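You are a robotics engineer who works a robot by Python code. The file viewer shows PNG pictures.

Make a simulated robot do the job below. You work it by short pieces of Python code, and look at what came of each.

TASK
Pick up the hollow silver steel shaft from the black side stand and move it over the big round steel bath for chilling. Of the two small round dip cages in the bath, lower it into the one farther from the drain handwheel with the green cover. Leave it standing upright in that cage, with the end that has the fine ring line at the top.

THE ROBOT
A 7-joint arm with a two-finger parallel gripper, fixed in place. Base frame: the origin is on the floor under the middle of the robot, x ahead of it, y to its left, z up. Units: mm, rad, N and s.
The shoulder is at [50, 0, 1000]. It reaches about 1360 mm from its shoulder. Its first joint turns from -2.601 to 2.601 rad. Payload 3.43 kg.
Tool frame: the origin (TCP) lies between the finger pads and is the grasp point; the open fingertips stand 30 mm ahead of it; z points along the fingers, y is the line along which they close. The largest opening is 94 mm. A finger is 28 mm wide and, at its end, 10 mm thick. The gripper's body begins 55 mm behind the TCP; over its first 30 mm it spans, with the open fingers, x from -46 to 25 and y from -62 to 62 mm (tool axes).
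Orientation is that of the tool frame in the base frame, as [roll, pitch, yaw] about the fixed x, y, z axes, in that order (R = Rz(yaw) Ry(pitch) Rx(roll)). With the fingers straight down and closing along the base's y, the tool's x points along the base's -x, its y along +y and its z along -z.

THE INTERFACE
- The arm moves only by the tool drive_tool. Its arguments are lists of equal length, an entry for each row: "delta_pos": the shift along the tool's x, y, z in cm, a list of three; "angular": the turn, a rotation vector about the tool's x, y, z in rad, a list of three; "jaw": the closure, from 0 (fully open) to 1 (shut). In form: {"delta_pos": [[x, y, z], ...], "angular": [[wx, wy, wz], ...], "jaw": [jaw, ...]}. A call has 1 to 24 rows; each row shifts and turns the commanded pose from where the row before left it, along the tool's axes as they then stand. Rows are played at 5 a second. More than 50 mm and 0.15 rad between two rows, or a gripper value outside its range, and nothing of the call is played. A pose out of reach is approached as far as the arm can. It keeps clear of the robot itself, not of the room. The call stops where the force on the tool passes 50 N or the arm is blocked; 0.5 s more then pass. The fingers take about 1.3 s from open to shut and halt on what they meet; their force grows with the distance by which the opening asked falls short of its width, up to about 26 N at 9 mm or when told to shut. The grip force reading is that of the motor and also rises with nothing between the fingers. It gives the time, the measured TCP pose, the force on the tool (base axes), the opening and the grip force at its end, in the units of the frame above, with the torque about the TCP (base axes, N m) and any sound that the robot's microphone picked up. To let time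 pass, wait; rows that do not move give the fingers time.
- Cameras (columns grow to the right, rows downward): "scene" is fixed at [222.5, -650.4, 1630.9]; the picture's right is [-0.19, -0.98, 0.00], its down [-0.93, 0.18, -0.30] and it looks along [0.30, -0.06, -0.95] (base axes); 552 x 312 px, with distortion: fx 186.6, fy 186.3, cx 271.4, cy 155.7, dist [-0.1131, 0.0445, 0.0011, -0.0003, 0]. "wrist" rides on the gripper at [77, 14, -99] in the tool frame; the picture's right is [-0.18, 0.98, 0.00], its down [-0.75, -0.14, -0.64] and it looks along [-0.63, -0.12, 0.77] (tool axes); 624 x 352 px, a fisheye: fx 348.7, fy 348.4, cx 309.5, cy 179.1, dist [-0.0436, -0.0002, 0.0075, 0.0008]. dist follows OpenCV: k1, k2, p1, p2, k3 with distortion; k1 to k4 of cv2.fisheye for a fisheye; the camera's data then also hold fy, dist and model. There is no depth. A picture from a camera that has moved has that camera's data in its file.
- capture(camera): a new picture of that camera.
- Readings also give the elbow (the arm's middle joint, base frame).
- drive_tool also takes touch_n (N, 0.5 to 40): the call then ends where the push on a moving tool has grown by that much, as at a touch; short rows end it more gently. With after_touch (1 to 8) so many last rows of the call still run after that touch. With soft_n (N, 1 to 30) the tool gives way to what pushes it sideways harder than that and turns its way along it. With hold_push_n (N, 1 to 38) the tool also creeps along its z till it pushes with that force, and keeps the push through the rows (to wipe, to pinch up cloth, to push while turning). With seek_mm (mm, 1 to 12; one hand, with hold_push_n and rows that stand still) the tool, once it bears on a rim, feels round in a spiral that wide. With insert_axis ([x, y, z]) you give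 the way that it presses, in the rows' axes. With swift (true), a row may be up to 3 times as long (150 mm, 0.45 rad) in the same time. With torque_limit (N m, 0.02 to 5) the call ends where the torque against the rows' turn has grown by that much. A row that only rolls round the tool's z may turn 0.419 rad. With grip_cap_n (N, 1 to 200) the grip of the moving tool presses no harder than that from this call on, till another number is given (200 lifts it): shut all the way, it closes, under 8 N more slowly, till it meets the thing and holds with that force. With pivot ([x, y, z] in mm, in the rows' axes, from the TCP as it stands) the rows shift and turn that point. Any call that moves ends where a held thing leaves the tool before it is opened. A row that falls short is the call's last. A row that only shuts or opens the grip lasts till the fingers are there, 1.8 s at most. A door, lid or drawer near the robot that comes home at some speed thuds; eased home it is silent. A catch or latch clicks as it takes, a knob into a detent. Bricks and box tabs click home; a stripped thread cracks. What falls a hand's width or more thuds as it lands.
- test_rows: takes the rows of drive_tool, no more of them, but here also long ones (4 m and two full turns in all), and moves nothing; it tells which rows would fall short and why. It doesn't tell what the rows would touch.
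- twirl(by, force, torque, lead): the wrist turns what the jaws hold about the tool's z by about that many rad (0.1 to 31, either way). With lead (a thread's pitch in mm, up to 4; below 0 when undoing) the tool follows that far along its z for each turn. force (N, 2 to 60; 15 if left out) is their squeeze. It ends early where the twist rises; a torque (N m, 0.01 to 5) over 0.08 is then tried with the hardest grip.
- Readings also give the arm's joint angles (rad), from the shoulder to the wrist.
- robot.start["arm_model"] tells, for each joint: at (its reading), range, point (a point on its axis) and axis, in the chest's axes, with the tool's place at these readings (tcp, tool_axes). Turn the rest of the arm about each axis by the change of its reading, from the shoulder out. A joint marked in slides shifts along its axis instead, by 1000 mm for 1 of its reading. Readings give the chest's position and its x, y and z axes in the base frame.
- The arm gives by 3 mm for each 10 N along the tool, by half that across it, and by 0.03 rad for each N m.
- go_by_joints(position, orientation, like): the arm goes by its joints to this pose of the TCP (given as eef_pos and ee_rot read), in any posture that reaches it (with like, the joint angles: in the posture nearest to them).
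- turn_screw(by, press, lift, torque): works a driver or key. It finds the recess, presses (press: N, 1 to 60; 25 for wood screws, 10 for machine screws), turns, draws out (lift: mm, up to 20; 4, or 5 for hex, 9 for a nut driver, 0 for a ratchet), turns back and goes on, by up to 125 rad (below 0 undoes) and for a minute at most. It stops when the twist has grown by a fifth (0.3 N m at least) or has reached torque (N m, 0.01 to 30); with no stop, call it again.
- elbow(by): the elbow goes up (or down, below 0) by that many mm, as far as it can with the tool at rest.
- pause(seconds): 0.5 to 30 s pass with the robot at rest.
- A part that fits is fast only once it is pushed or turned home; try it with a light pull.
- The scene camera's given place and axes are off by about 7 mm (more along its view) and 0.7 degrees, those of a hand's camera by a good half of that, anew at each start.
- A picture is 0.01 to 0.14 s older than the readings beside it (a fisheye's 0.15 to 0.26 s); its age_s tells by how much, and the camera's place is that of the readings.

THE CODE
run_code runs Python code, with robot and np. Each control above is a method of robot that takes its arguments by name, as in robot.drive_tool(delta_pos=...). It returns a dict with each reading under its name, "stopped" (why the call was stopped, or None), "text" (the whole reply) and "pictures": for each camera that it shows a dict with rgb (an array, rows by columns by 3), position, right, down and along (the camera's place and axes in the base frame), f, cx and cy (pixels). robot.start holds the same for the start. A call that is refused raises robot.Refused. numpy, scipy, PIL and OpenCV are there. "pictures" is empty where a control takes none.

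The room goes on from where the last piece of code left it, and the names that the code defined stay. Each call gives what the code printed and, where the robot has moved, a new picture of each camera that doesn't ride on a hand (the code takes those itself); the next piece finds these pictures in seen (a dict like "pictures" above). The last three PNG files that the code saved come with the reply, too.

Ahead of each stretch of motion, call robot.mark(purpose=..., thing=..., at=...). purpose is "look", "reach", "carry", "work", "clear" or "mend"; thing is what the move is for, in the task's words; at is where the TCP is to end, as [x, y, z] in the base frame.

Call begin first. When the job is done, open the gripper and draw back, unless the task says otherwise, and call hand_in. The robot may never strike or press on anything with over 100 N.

Request:
begin()

```text
The code runs in /workdir/runs/start0.
time: 0.0
eef_pos: [920.7, -338.5, 1136.4]
ee_rot: [-3.141, 0.001, -3.141]
contact_force: [0.3, 0.7, -0.3]
moment: [0.02, 0.05, 0.01]
opening: 94.1
grasp_force: 0.2
joint angles: [0.37, 1.918, 0.246, 0.246, 0.0, -1.918, -0.37]
elbow: [830.2, -303.8, 1302.9]
chest position: [-0.0, -0.6, 999.9]
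chest axes: [[1.0, 0.0, 0.0], [0.0, 1.0, 0.0], [0.0, 0.0, 1.0]]
at 0 s; pictures: scene
```

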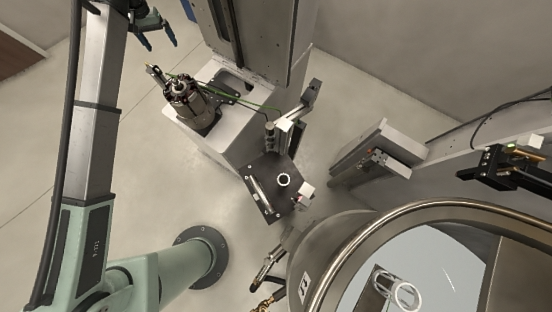

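```python
from PIL import Image
import cv2
print(robot.start.keys())
print(robot.start['text'])
print(robot.start['arm_model'])
s=robot.start['pictures']['scene']
print({k:v for k,v in s.items() if k!='rgb'})
def up(rgb,name,k=3,box=None):
    im=Image.fromarray(rgb)
    if box: im=im.crop(box)
    im=im.resize((int(im.width*k),int(im.height*k)),Image.BICUBIC); im.save(name)
up(s['rgb'],'s.png',3)
w=robot.capture(camera='wrist')
w0=w['pictures']['wrist']
print({k:v for k,v in w0.items() if k!='rgb'})
up(w0['rgb'],'w.png',2.5)
up(s['rgb'],'s2.png',8,(220,120,380,260))
```

```text
dict_keys(['stopped', 'text', 'time', 'eef_pos', 'ee_rot', 'contact_force', 'moment', 'opening', 'grasp_force', 'joint angles', 'elbow', 'chest position', 'chest axes', 'pictures', 'arm_model'])
time: 0.0
eef_pos: [920.7, -338.5, 1136.4]
ee_rot: [-3.141, 0.001, -3.141]
contact_force: [0.3, 0.7, -0.3]
moment: [0.02, 0.05, 0.01]
opening: 94.1
grasp_force: 0.2
joint angles: [0.37, 1.918, 0.246, 0.246, 0.0, -1.918, -0.37]
elbow: [830.2, -303.8, 1302.9]
chest position: [-0.0, -0.6, 999.9]
chest axes: [[1.0, 0.0, 0.0], [0.0, 1.0, 0.0], [0.0, 0.0, 1.0]]
{'at': [0.37001, 1.91742, 0.24592, 0.24592, 0.0, -1.91742, -0.37001], 'range': [[-2.56563, 2.56563], [0.66323, 2.40855], [0.0, 0.33161], [0.0, 0.33161], [-2.86234, 2.86234], [-2.00713, 2.00713], [-3.00197, 3.00197]], 'point': [[50.0, 0.0, -130.0], [50.0, 0.0, 0.0], [598.9, -212.9, 212.7], [832.2, -303.4, 303.0], [832.2, -303.4, 303.0], [919.9, -337.4, 337.0], [919.9, -337.4, 272.0]], 'axis': [[0.0, 0.0, -1.0], [-0.3616, -0.9323, 0.0], [0.8769, -0.3401, 0.3397], [0.8769, -0.3401, 0.3397], [0.8769, -0.3401, 0.3397], [-0.3616, -0.9323, 0.0001], [0.0, -0.0001, -1.0]], 'slides': [False, False, True, True, False, False, False], 'tcp': [919.9, -337.4, 137.0],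 'tool_axes': [[-1.0, 0.0001, 0.0], [0.0001, 1.0, -0.0001], [0.0, -0.0001, -1.0]]}
{'position': array([ 222.5, -650.4, 1630.9]), 'right': array([-0.1925, -0.9813,  0.    ]), 'down': array([-0.9349,  0.1834, -0.3039]), 'along': array([ 0.2982, -0.0585, -0.9527]), 'f': 186.6, 'cx': 271.4, 'cy': 155.7, 'fy': 186.3, 'dist': array([-0.1131,  0.0445,  0.0011, -0.0003,  0.    ]), 'model': 'radial', 'age_s': 0.127}
{'position': array([ 842.9, -321.9, 1237. ]), 'right': array([0.1841, 0.9829, 0.0013]), 'down': array([ 0.7525, -0.1418,  0.6431]), 'along': array([ 0.6323, -0.1174, -0.7657]), 'f': 348.7, 'cx': 309.5, 'cy': 179.1, 'fy': 348.4, 'dist': array([-0.0436, -0.0002,  0.0075,  0.0008]), 'model': 'fisheye', 'age_s': 0.205}
at 0 s; pictures: s.png, w.png, s2.png
```

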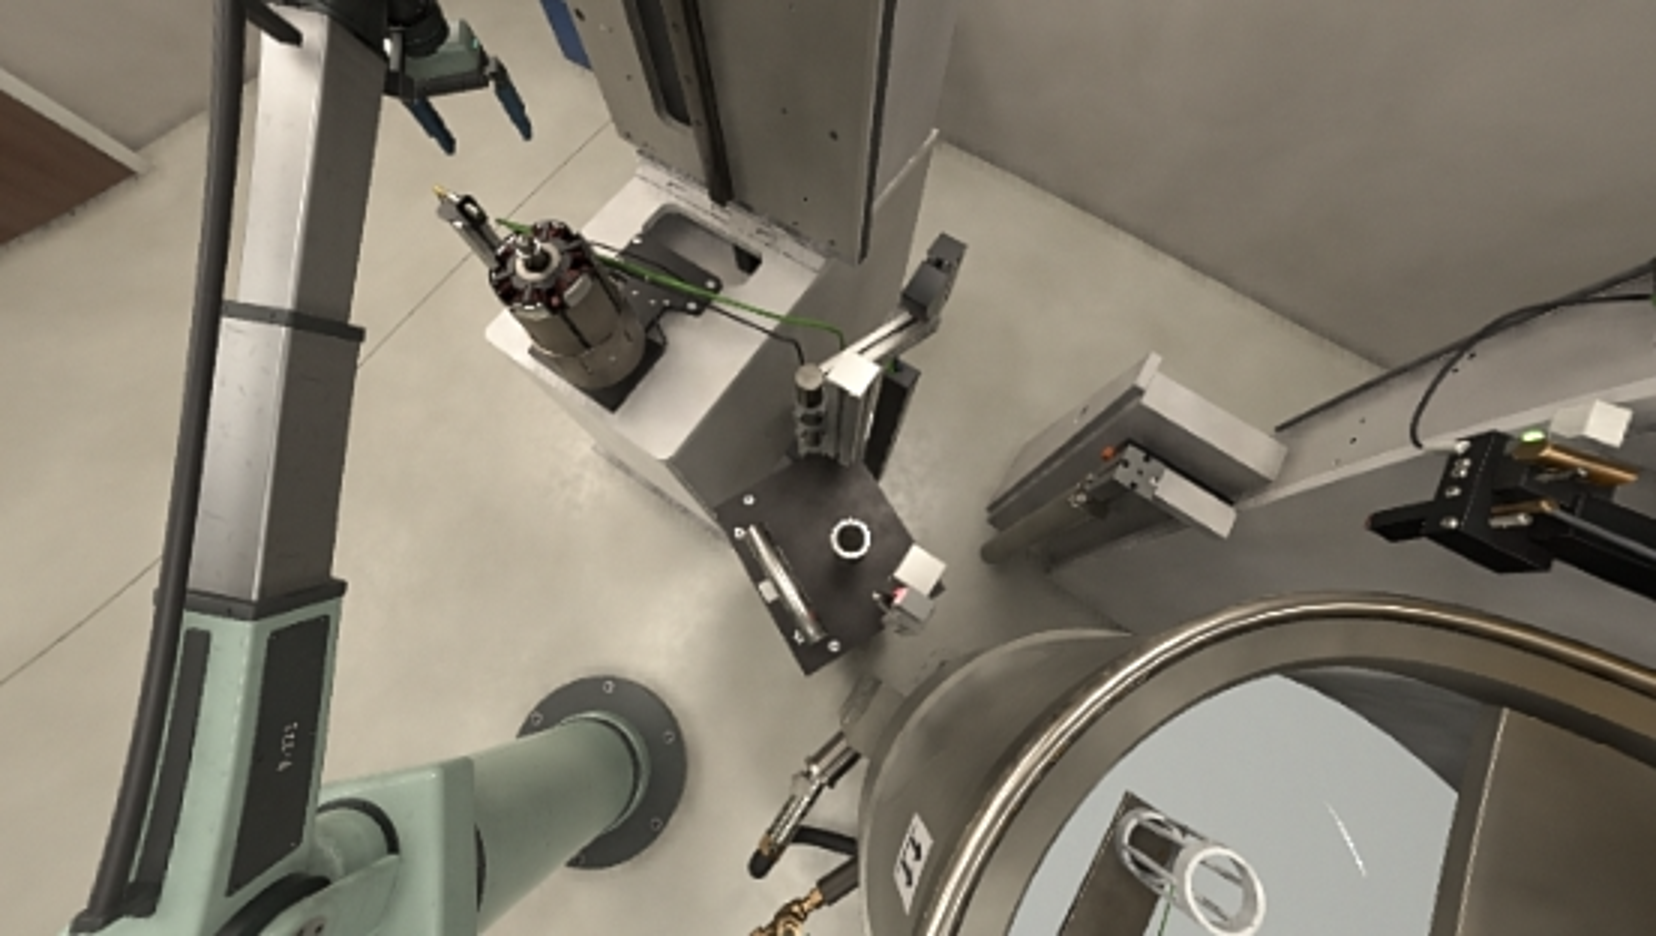

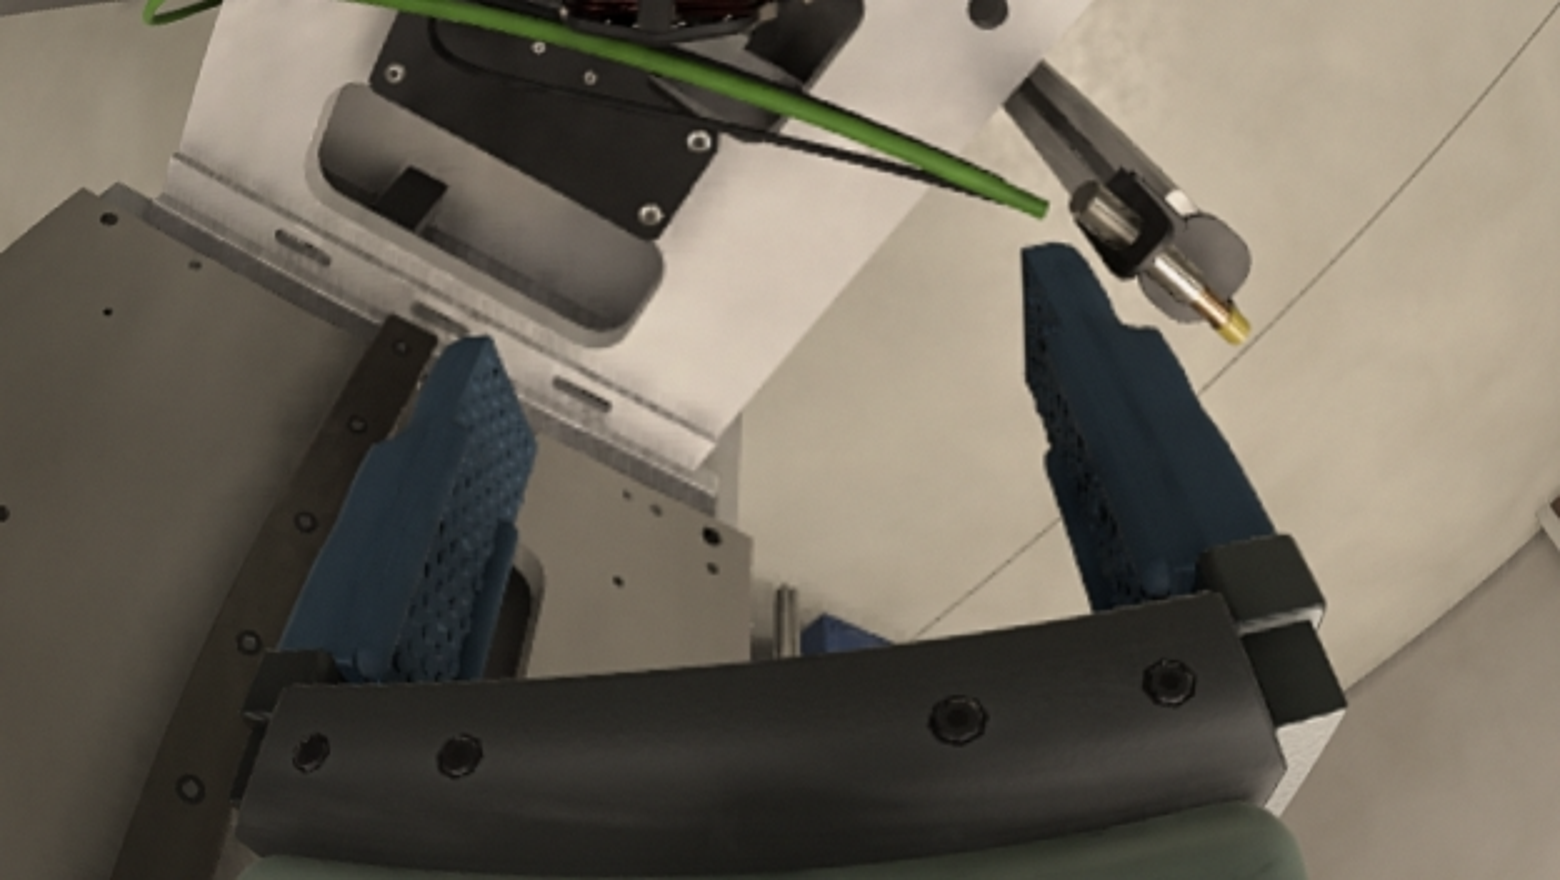

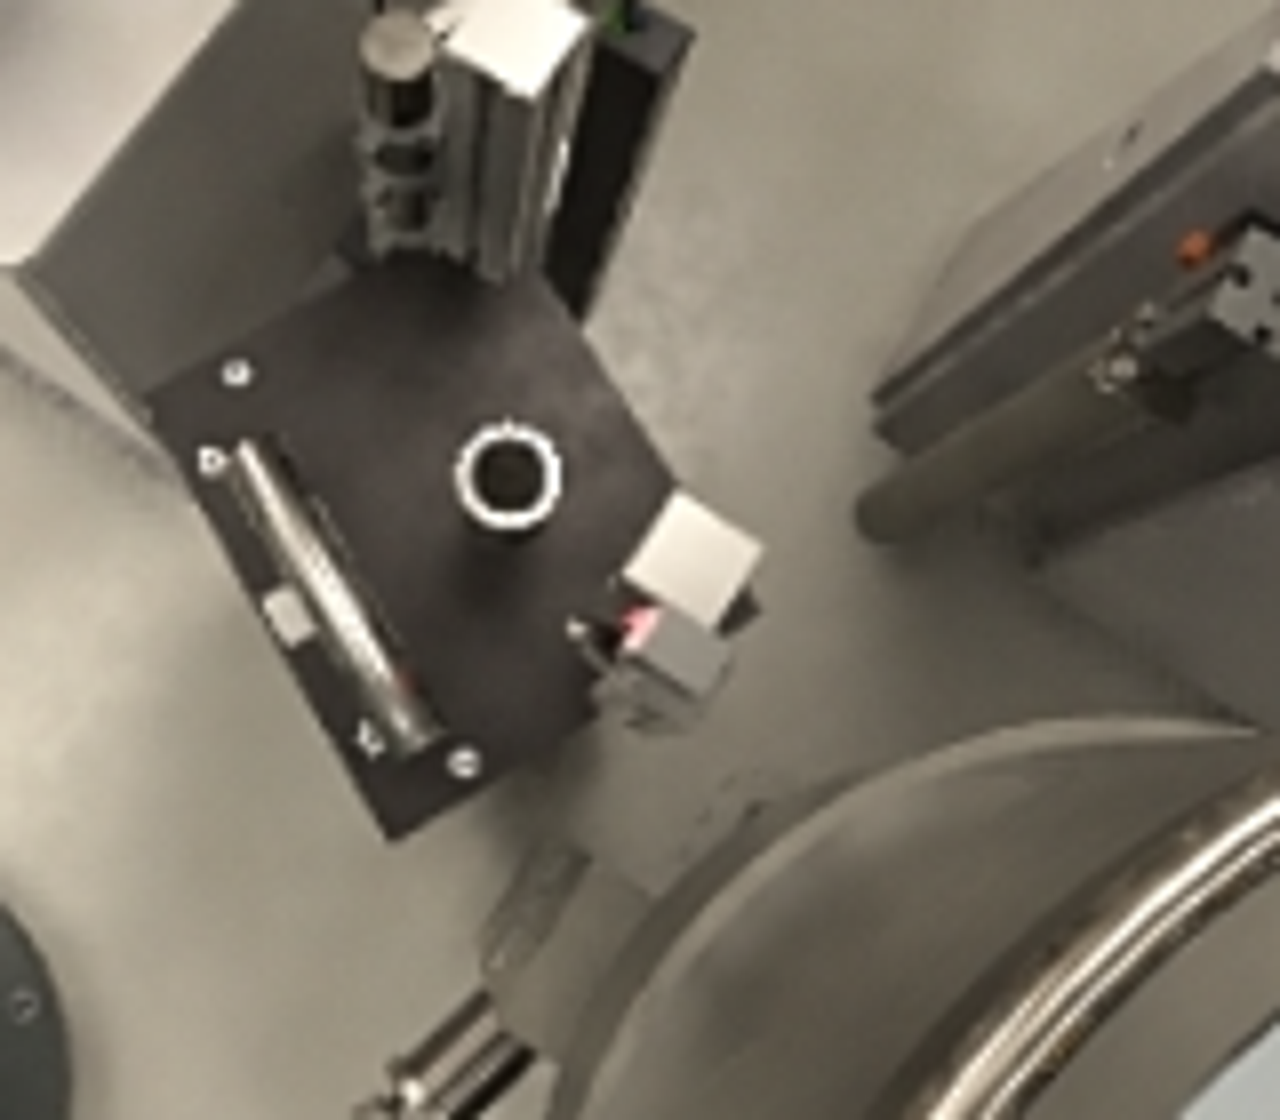

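```python
from scipy.spatial.transform import Rotation as Rot
def grab(cam,n=6):
    ps=[robot.capture(camera=cam)['pictures'][cam] for _ in range(n)]
    p=dict(ps[-1]); p['rgb']=np.clip(np.mean([q['rgb'].astype(float) for q in ps],0)+.5,0,255).astype(np.uint8); return p
def Kof(p): return np.array([[p['f'],0,p['cx']],[0,p['fy'],p['cy']],[0,0,1.]])
def Rof(p): return np.array([p['right'],p['down'],p['along']]).T
def ray(p,u,v):
    pt=np.array([[[u,v]]],float)
    if p['model']=='fisheye': n=cv2.fisheye.undistortPoints(pt,Kof(p),np.array(p['dist'],float))[0,0]
    else: n=cv2.undistortPointsIter(pt,Kof(p),np.array(p['dist'],float),None,None,(3,100,1e-9))[0,0]
    d=Rof(p)@np.array([n[0],n[1],1.]); return d/np.linalg.norm(d)
def atz(p,u,v,z):
    d=ray(p,u,v); return p['position']+d*(z-p['position'][2])/d[2]
def proj(p,X):
    X=np.atleast_2d(np.array(X,float)); c=(X-p['position'])@Rof(p)
    if p['model']=='fisheye':
        r=np.hypot(c[:,0],c[:,1]); th=np.arctan2(r,c[:,2]); k=p['dist']
        td=th*(1+k[0]*th**2+k[1]*th**4+k[2]*th**6+k[3]*th**8)
        return np.c_[p['cx']+p['f']*td*c[:,0]/np.maximum(r,1e-9),p['cy']+p['fy']*td*c[:,1]/np.maximum(r,1e-9)]
    return cv2.projectPoints(c,np.zeros(3),np.zeros(3),Kof(p),np.array(p['dist'],float))[0][:,0]
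def tri(obs):
    A=np.zeros((3,3));b=np.zeros(3)
    for p,u,v in obs:
        d=ray(p,u,v);M=np.eye(3)-np.outer(d,d);A+=M;b+=M@p['position']
    X=np.linalg.solve(A,b)
    return X,[np.round(proj(p,X)[0]-[u,v],1) for p,u,v in obs]
np.set_printoptions(precision=3,suppress=True)
S0=grab('scene',8); W0=grab('wrist',3)
def gam(rgb,g=0.6): return (255*(rgb/255.)**g).astype(np.uint8)
up(gam(S0['rgb']),'s2.png',12,(235,140,325,230))
up(S0['rgb'],'s3.png',5,(230,190,552,312))
up(S0['rgb'],'s4.png',7,(130,40,340,170))
for z in (800,900,1000,1100):
    print(z,atz(S0,283.3,179.2,z),atz(S0,407,295,z),atz(S0,284,124,z),atz(S0,306,190,z))
print(tri([(S0,146,63),(W0,495,131)]))
print(tri([(S0,237.5,94.5),(W0,157.5,29)]))
print(tri([(S0,212,80),(W0,259.6,85.5)]))
```

```text
800 [ 363.136 -732.589  800.   ] [ -196.24 -1121.74   800.  ] [ 632.92  -794.665  800.   ] [ 295.717 -821.529  800.   ]
900 [ 346.21  -722.697  900.   ] [ -145.844 -1065.013   900.   ] [ 583.526 -777.303  900.   ] [ 286.905 -800.933  900.   ]
1000 [ 329.285 -712.806 1000.   ] [  -95.448 -1008.287  1000.   ] [ 534.131 -759.94  1000.   ] [ 278.093 -780.338 1000.   ]
1100 [ 312.359 -702.914 1100.   ] [ -45.052 -951.561 1100.   ] [ 484.736 -742.578 1100.   ] [ 269.282 -759.742 1100.   ]
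(array([1086.62 , -136.117,  899.555]), [array([-1.6,  0.1]), array([-5.3,  0.6])])
(array([ 918.49 , -584.392,  714.148]), [array([ 0., -0.]), array([ 0. , -0.1])])
(array([1060.337, -444.389,  714.203]), [array([ 0.1, -0.2]), array([ 0.5, -0.9])])
at 0 s; pictures: s2.png, s3.png, s4.png
```

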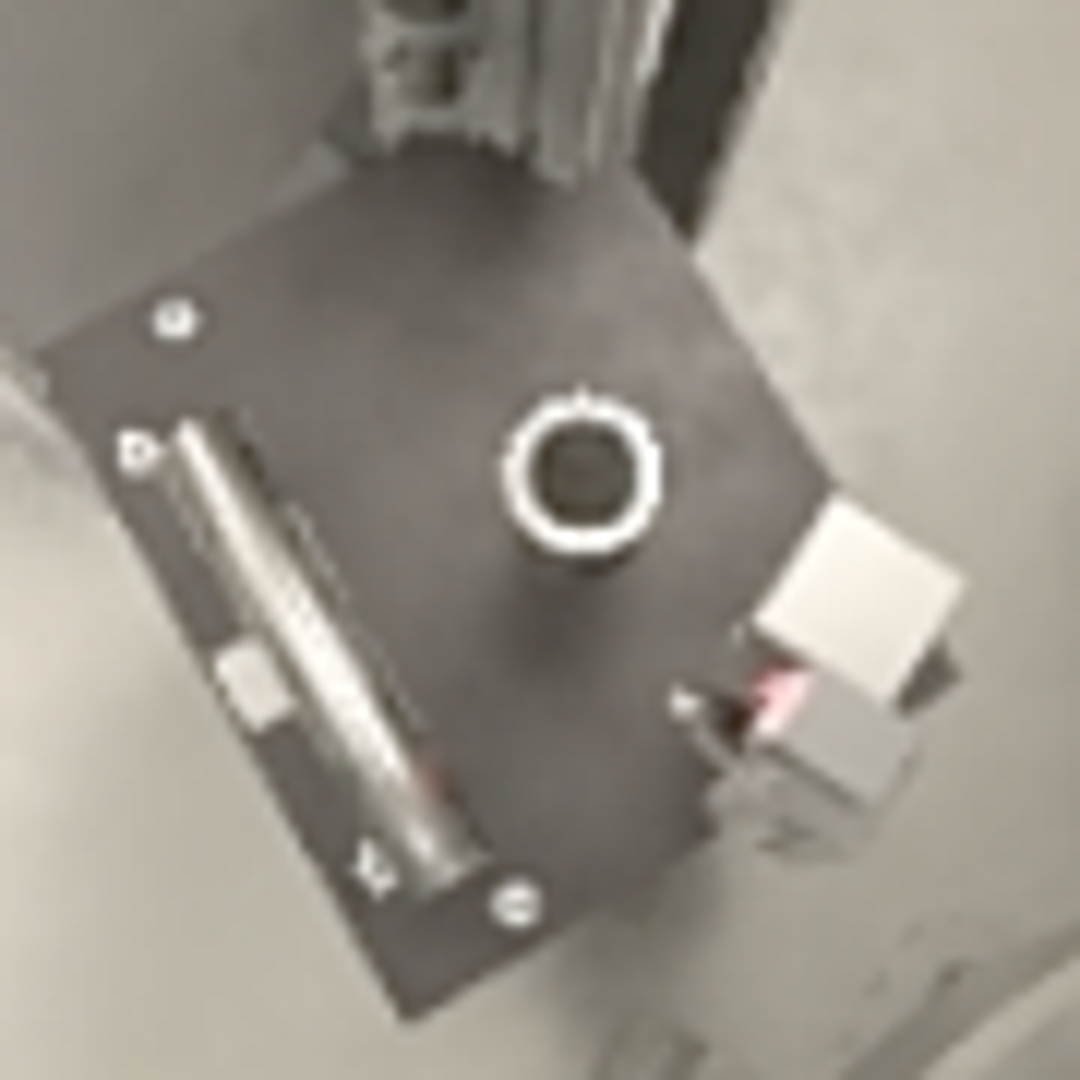

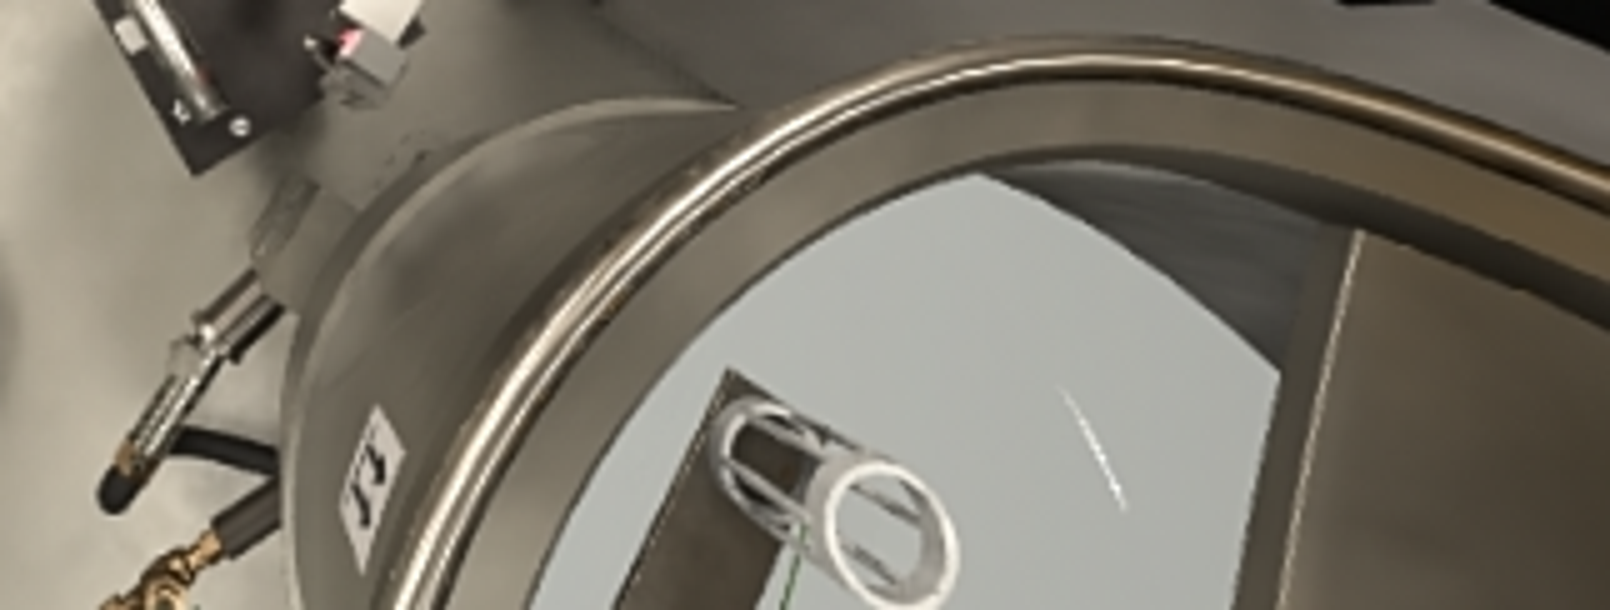

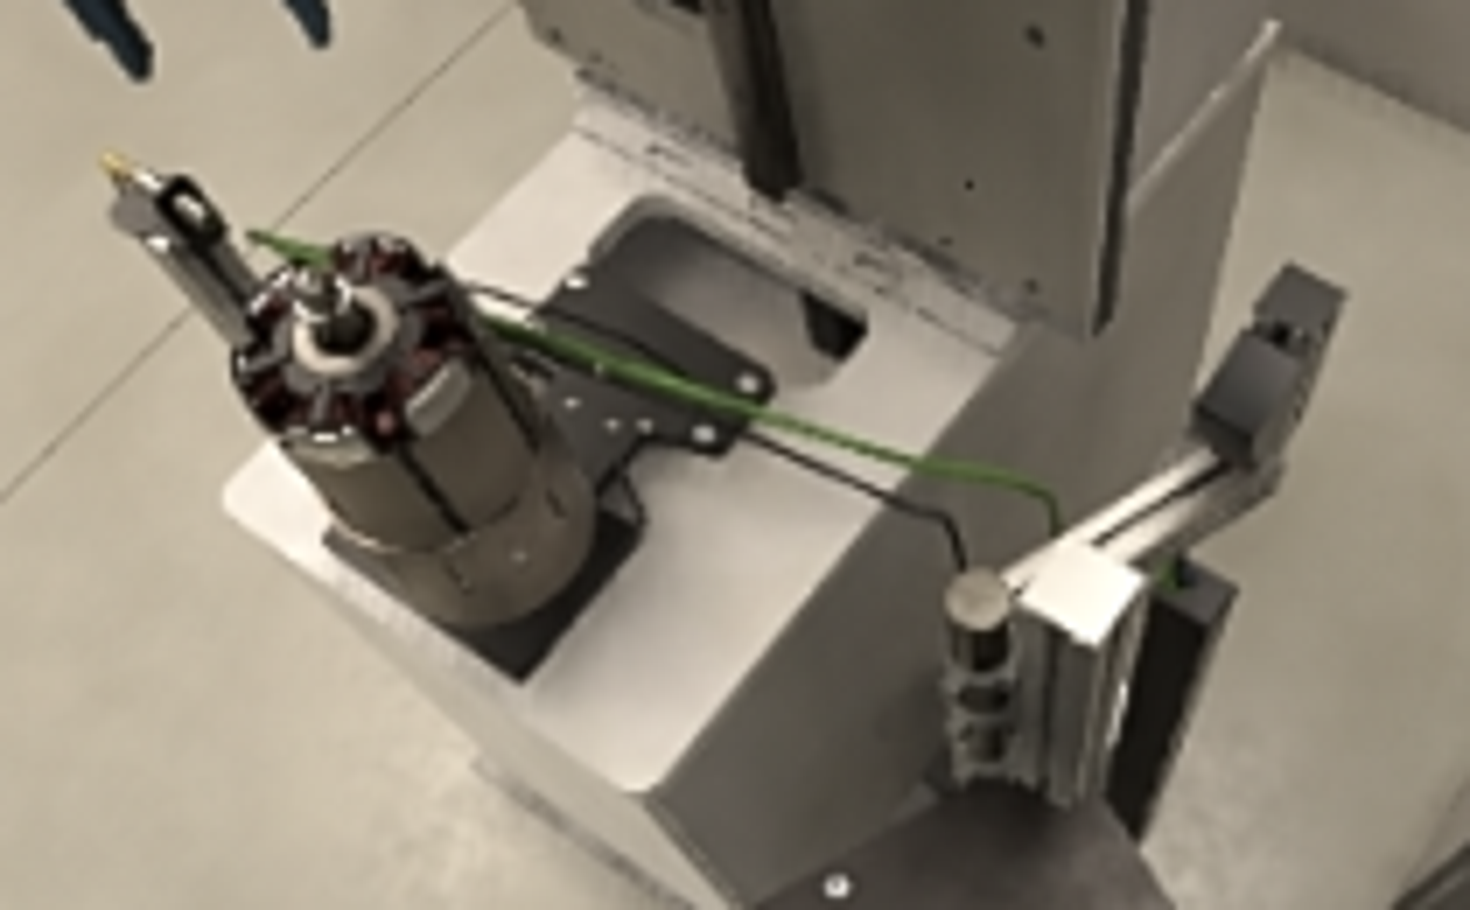

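```python
def ortho(p,z,x0,x1,y0,y1,res=1.0,g=1.0,grid=100):
    # up=+x, left=+y
    xs=np.arange(x1,x0,-res); ys=np.arange(y1,y0,-res)
    Y,X=np.meshgrid(ys,xs)
    uv=proj(p,np.c_[X.ravel(),Y.ravel(),np.full(X.size,z)]).reshape(*X.shape,2).astype(np.float32)
    im=cv2.remap(gam(p['rgb'],g),uv[...,0],uv[...,1],cv2.INTER_CUBIC)
    if grid:
        for x in range(int(np.ceil(x0/grid))*grid,int(x1),grid):
            for y in range(int(np.ceil(y0/grid))*grid,int(y1),grid):
                c=(int((y1-y)/res),int((x1-x)/res)); cv2.circle(im,c,2,(255,0,0),-1); cv2.putText(im,f'{x},{y}',c,0,0.33,(0,0,255),1)
    return im
S0=grab('scene',20)
Image.fromarray(ortho(S0,830,170,450,-800,-520,0.28,0.8,50)).save('a.png')
Image.fromarray(ortho(S0,950,-400,1100,-1600,0,1.3)).save('b.png')
def tn(u,v):
    d=ray(S0,u,v); return d[:2]/-d[2]
for n,(u,v) in dict(postTop=(285.6,131.5),postBase=(282,155),cageTop=(407.2,296.5),cageBot=(383.5,282.5),rotTop=(174.5,80.5),rotBase=(200,115)).items(): print(n,tn(u,v),np.linalg.norm(tn(u,v)))
up(S0['rgb'],'c.png',12,(345,252,435,312))
```

```text
postTop [ 0.444 -0.172] 0.47615201652007455
postBase [ 0.306 -0.121] 0.3285953062167329
cageTop [-0.51  -0.566] 0.7614595523342824
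cageBot [-0.431 -0.474] 0.6406513732555708
rotTop [0.968 0.482] 1.0814959068005148
rotBase [0.658 0.321] 0.7323582675706812
at 0 s; pictures: a.png, b.png, c.png
```

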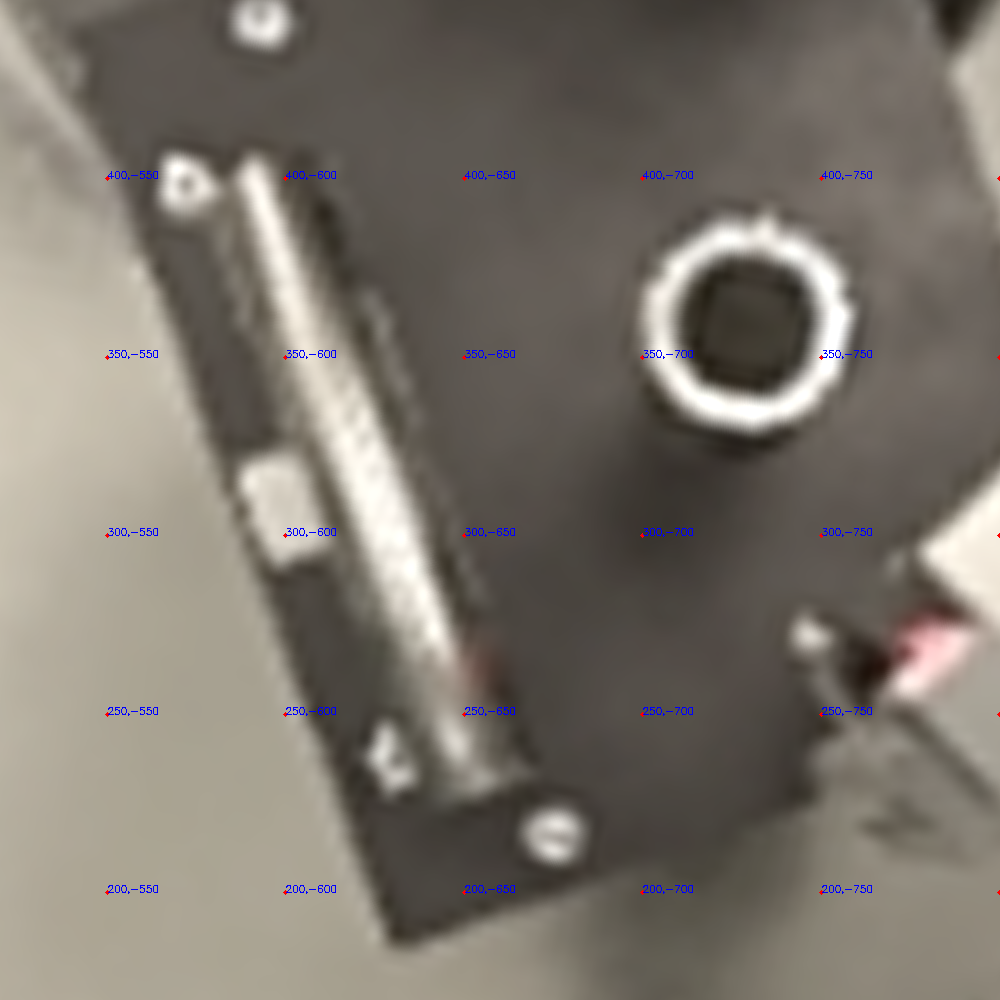

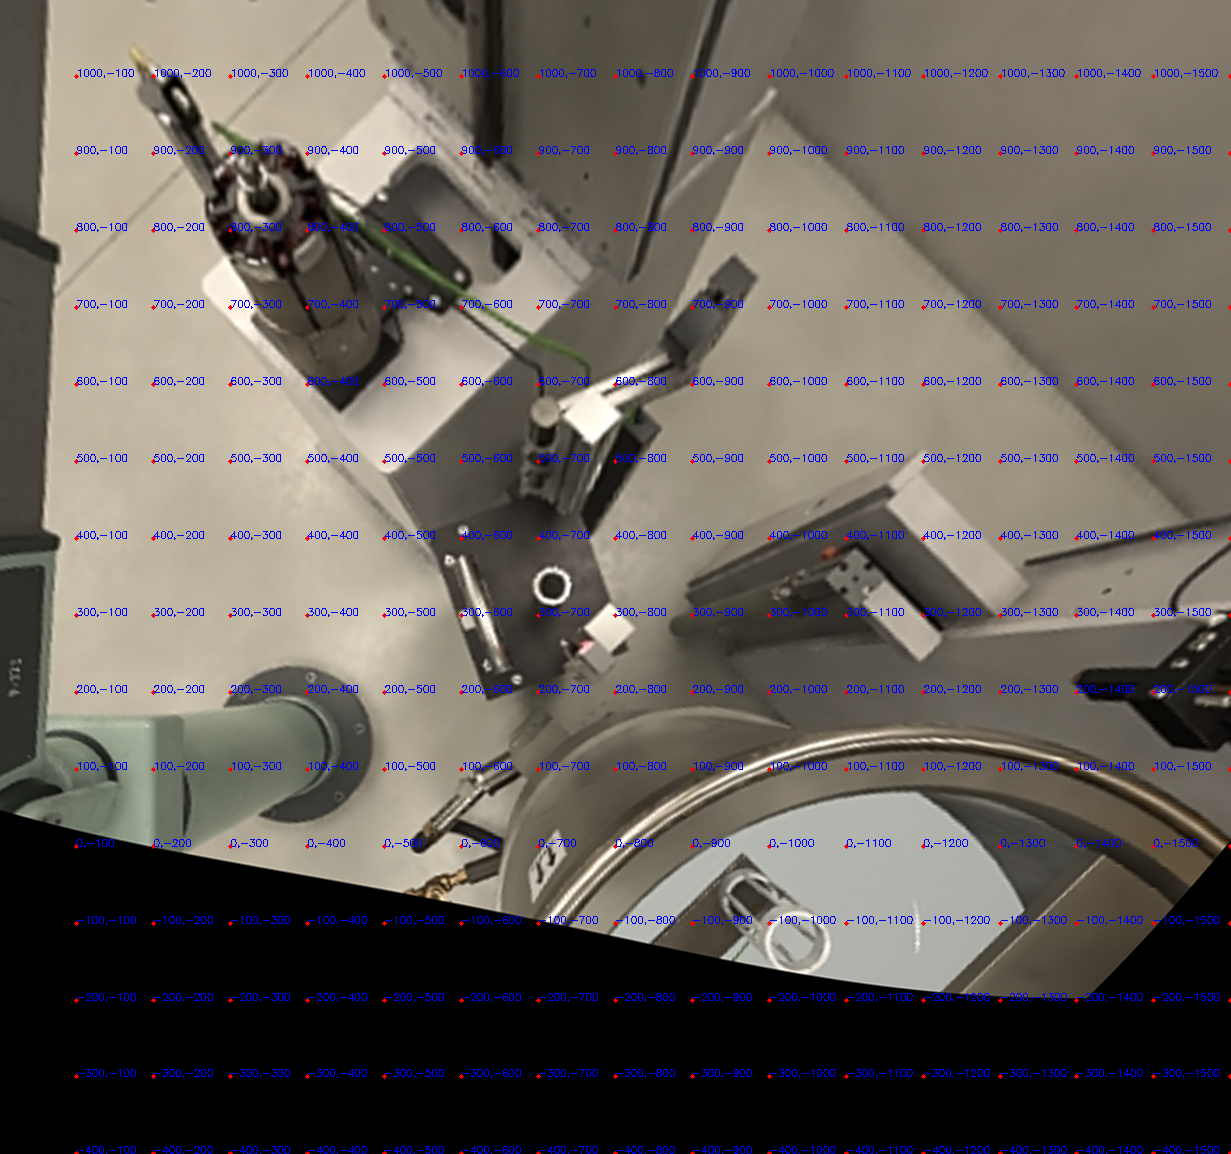

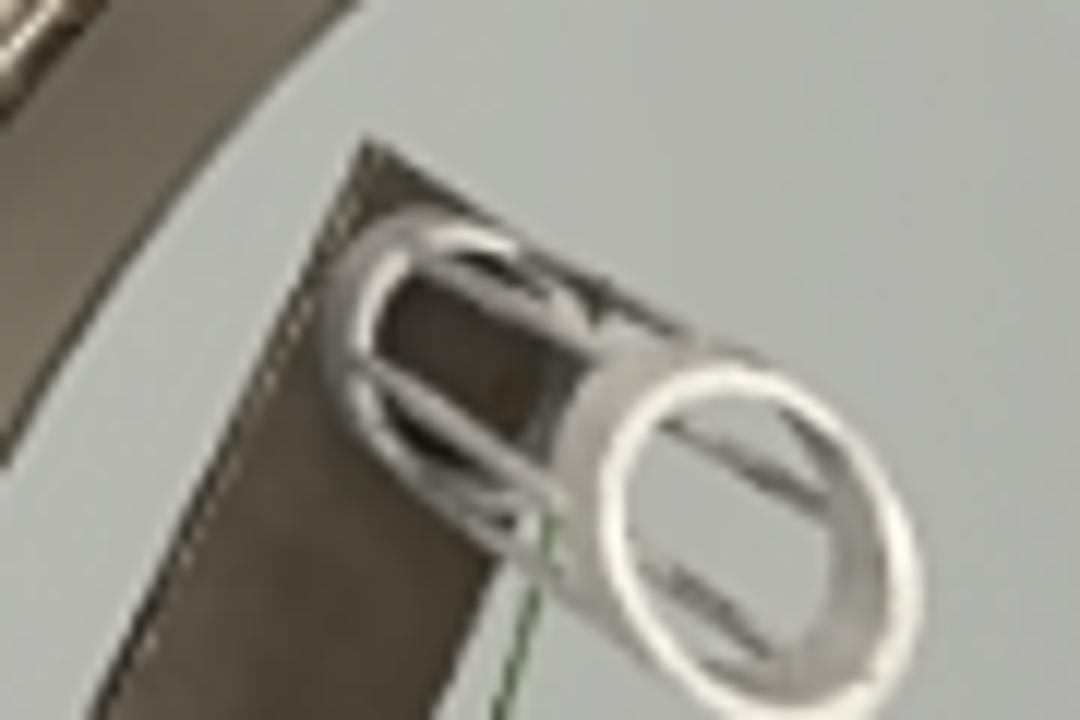

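```python
def Rtool(head,tilt):
    # head: compass direction of tool -x (deg); tilt: fingers lean toward head (deg)
    return (Rot.from_euler('z',head,degrees=True)*Rot.from_euler('y',-tilt,degrees=True)).as_matrix()@np.diag([-1.,1,-1])
def Rm(r): return Rot.from_euler('xyz',r['ee_rot']).as_matrix()
R0=Rm(robot.start); P0=np.array(robot.start['eef_pos'])
camT=R0.T@(W0['position']-P0); camR=R0.T@Rof(W0); print(camT,camR.T)
def wcam(P,R):
    p=dict(W0); p['position']=P+R@camT; M=R@camR; p['right'],p['down'],p['along']=M.T; return p
cur={'P':P0.copy(),'R':R0.copy(),'jaw':0.}
def rows_from(poses,jaws,P=None,R=None):
    P=cur['P'] if P is None else P; R=cur['R'] if R is None else R
    dp=[];an=[]
    for Pn,Rn in poses:
        dp.append((R.T@(Pn-P)/10).tolist()); an.append(Rot.from_matrix(R.T@Rn).as_rotvec().tolist()); P,R=Pn,Rn
    return dict(delta_pos=dp,angular=an,jaw=[float(j) for j in jaws])
def show(r):
    print({k:r.get(k) for k in ('stopped','time','eef_pos','ee_rot','contact_force','moment','opening','grasp_force','joint angles')})
pts=dict(A=[400,-590,830],B=[228,-657,830],A2=atz(S0,251,175,930),cage1=[-120,-1036,950],cage1lo=[-196,-1121,800],cage2=[-250,-885,950],valve=atz(S0,262,310,250),valve2=atz(S0,262,310,600))
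print(pts)
for P,h,t in [([480,-420,1130],-125,28),([450,-380,1130],-120,28),([450,-380,1150],-110,25),([430,-400,1120],-125,28)]:
    c=wcam(np.array(P,float),Rtool(h,t)); print(P,h,t,c['position'],{k:proj(c,v)[0].round().tolist() for k,v in pts.items()})
```

```text
[  77.69    16.586 -100.688] [[-0.185  0.983 -0.002]
 [-0.753 -0.143 -0.642]
 [-0.631 -0.117  0.766]]
{'A': [400, -590, 830], 'B': [228, -657, 830], 'A2': array([ 380.764, -601.937,  930.   ]), 'cage1': [-120, -1036, 950], 'cage1lo': [-196, -1121, 800], 'cage2': [-250, -885, 950], 'valve': array([-358.835, -474.893,  250.   ]), 'valve2': array([-211.491, -519.377,  600.   ])}
[480, -420, 1130] -125 28 [ 560.045 -334.602 1182.429] {'A': [335.0, 11.0], 'B': [284.0, 90.0], 'A2': [341.0, 79.0], 'cage1': [304.0, 234.0], 'cage1lo': [302.0, 198.0], 'cage2': [235.0, 238.0], 'valve': [130.0, 31.0], 'valve2': [135.0, 89.0]}
[450, -380, 1130] -120 28 [ 522.297 -287.951 1182.429] {'A': [359.0, 19.0], 'B': [295.0, 93.0], 'A2': [365.0, 86.0], 'cage1': [295.0, 236.0], 'cage1lo': [291.0, 200.0], 'cage2': [226.0, 238.0], 'valve': [125.0, 23.0], 'valve2': [132.0, 83.0]}
[450, -380, 1150] -110 25 [ 504.222 -279.522 1208.421] {'A': [333.0, 31.0], 'B': [261.0, 99.0], 'A2': [333.0, 94.0], 'cage1': [244.0, 246.0], 'cage1lo': [242.0, 212.0], 'cage2': [176.0, 243.0], 'valve': [99.0, 17.0], 'valve2': [99.0, 76.0]}
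[430, -400, 1120] -125 28 [ 510.045 -314.602 1172.429] {'A': [376.0, 3.0], 'B': [314.0, 85.0], 'A2': [387.0, 73.0], 'cage1': [322.0, 235.0], 'cage1lo': [318.0, 198.0], 'cage2': [251.0, 239.0], 'valve': [139.0, 25.0], 'valve2': [148.0, 84.0]}
at 0 s; pictures: none, as the robot has not moved
```

```python
def ease(n,a=0.25):
    t=(np.arange(n)+.5)/n; v=np.minimum(1,np.minimum(t,1-t)/a); s=np.cumsum(v); return s/s[-1]
def run(poses,jaws,test=True,**kw):
    if np.isscalar(jaws): jaws=[jaws]*len(poses)
    rows=rows_from(poses,jaws)
    r=robot.drive_tool(**rows,**kw)
    if r['stopped']: cur['P']=np.array(r['eef_pos'],float); cur['R']=Rm(r)
    else: cur['P'],cur['R']=poses[-1][0].copy(),poses[-1][1].copy()
    cur['jaw']=jaws[-1]; print(r['text']); return r
P1=np.array([440,-370,1130.])
poses=[(P0+(P1-P0)*s+np.array([0,0,25*np.sin(np.pi*s**0.6)]),Rtool(-110*s,25*s)) for s in ease(18)]
rows=rows_from(poses,[0]*len(poses))
print(np.linalg.norm(rows['delta_pos'],axis=1).max(),np.linalg.norm(rows['angular'],axis=1).max())
t=robot.test_rows(**rows); print(t['text'])
```

```text
3.576312727804739 0.1452349390946483
every row is in reach
at 0 s; pictures: scene
```

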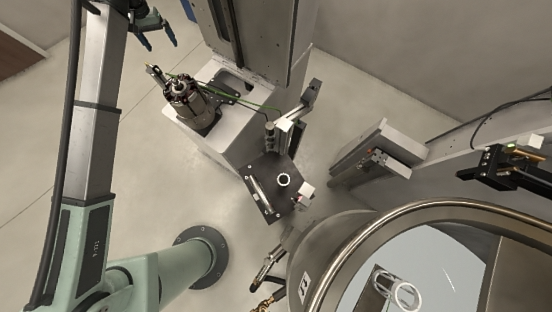

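```python
robot.mark(purpose='reach',thing='hollow silver steel shaft',at=P1.tolist())
r=run(poses,0)
W1=grab('wrist',8); S1=grab('scene',8)
up(W1['rgb'],'w.png',3)
```

```text
time: 4.1
eef_pos: [439.5, -367.2, 1132.1]
ee_rot: [3.139, 0.433, 1.221]
contact_force: [-0.4, 0.0, 1.0]
moment: [0.01, 0.0, 0.02]
opening: 94.1
grasp_force: 0.1
joint angles: [0.604, 2.122, 0.049, 0.049, -0.456, -1.965, 1.105]
elbow: [397.5, -241.6, 1260.1]
joints allow a turn about the tool's z of: [1.745, -0.873]
chest position: [-0.0, -0.6, 999.9]
chest axes: [[1.0, 0.0, 0.0], [0.0, 1.0, 0.0], [0.0, 0.0, 1.0]]
at 4 s; pictures: scene, w.png
```

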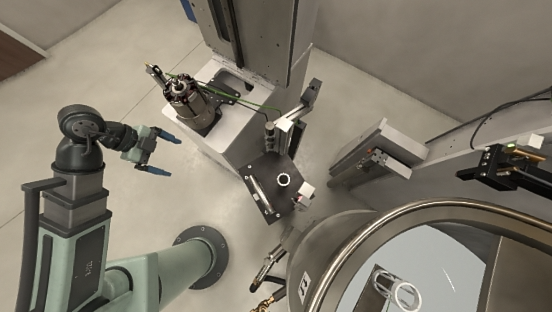

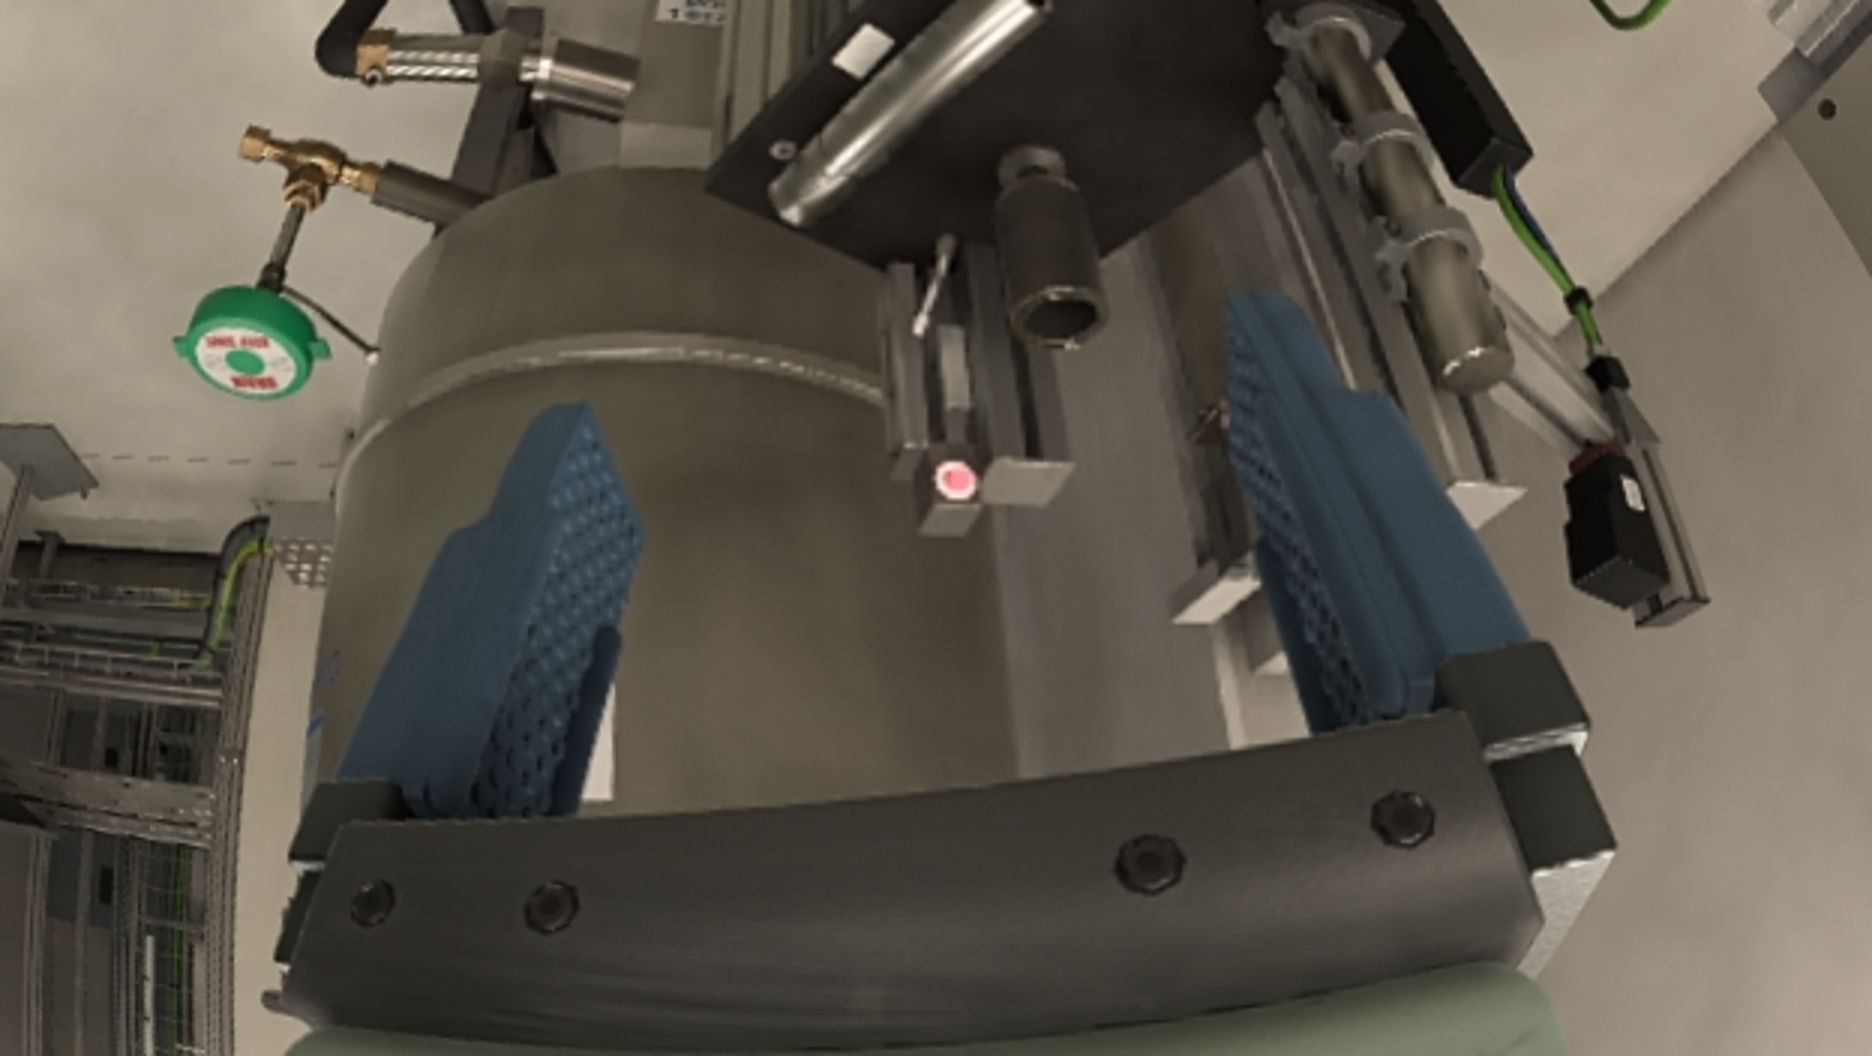

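```python
W1=grab('wrist',20)
up(gam(W1['rgb'],.8),'a.png',12,(230,0,370,90))
up(S0['rgb'],'b.png',10,(240,240,350,312))
for n,o in dict(cornerB=[(S0,269,224.8),(W1,234.8,63)],screwB1=[(S0,266,212.3),(W1,260.5,50)],block=[(S0,255.8,196.6),(W1,287.5,16.5)],cup=[(S0,283.1,179),(W1,352.3,105)],post2=[(S0,306.3,189.6),(W1,341.5,160.5)],cyl=[(S0,269.2,125.4),(W1,491.5,122.5)],endB=[(S0,272.3,212.5),(W1,260.5,68)],label=[(S0,303,304),(W1,203.5,266)],label2=[(S0,305,271),(W1,203.5,266)],label3=[(S0,310.5,282),(W1,203.5,266)]).items(): print(n,tri(o))
```

```text
cornerB (array([ 173.91 , -626.585,  707.994]), [array([-0.6,  1.1]), array([ 3. , -0.1])])
screwB1 (array([ 234.169, -624.734,  711.851]), [array([-0.4,  0.8]), array([ 2.3, -0. ])])
block (array([ 316.1  , -589.294,  707.682]), [array([-0.4,  1. ]), array([2.9, 0.1])])
cup (array([ 353.672, -726.271,  832.856]), [array([-0.3,  1.2]), array([3.1, 0.2])])
post2 (array([ 286.833, -804.308,  884.064]), [array([-0.2,  0.8]), array([1.6, 0.1])])
cyl (array([ 557.366, -707.304,  955.773]), [array([0. , 0.9]), array([2.3, 0.4])])
endB (array([ 222.878, -650.417,  732.802]), [array([-0.9,  2. ]), array([5.2, 0. ])])
label (array([  -4.478, -705.132, 1059.63 ]), [array([  4.2, -10. ]), array([-13. ,   3.1])])
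label2 (array([  45.477, -705.753, 1058.52 ]), [array([-1.8,  3.3]), array([ 5.3, -0.5])])
label3 (array([  18.922, -720.259, 1053.534]), [array([-0.3,  0.7]), array([ 1. , -0.1])])
at 4 s; pictures: a.png, b.png
```

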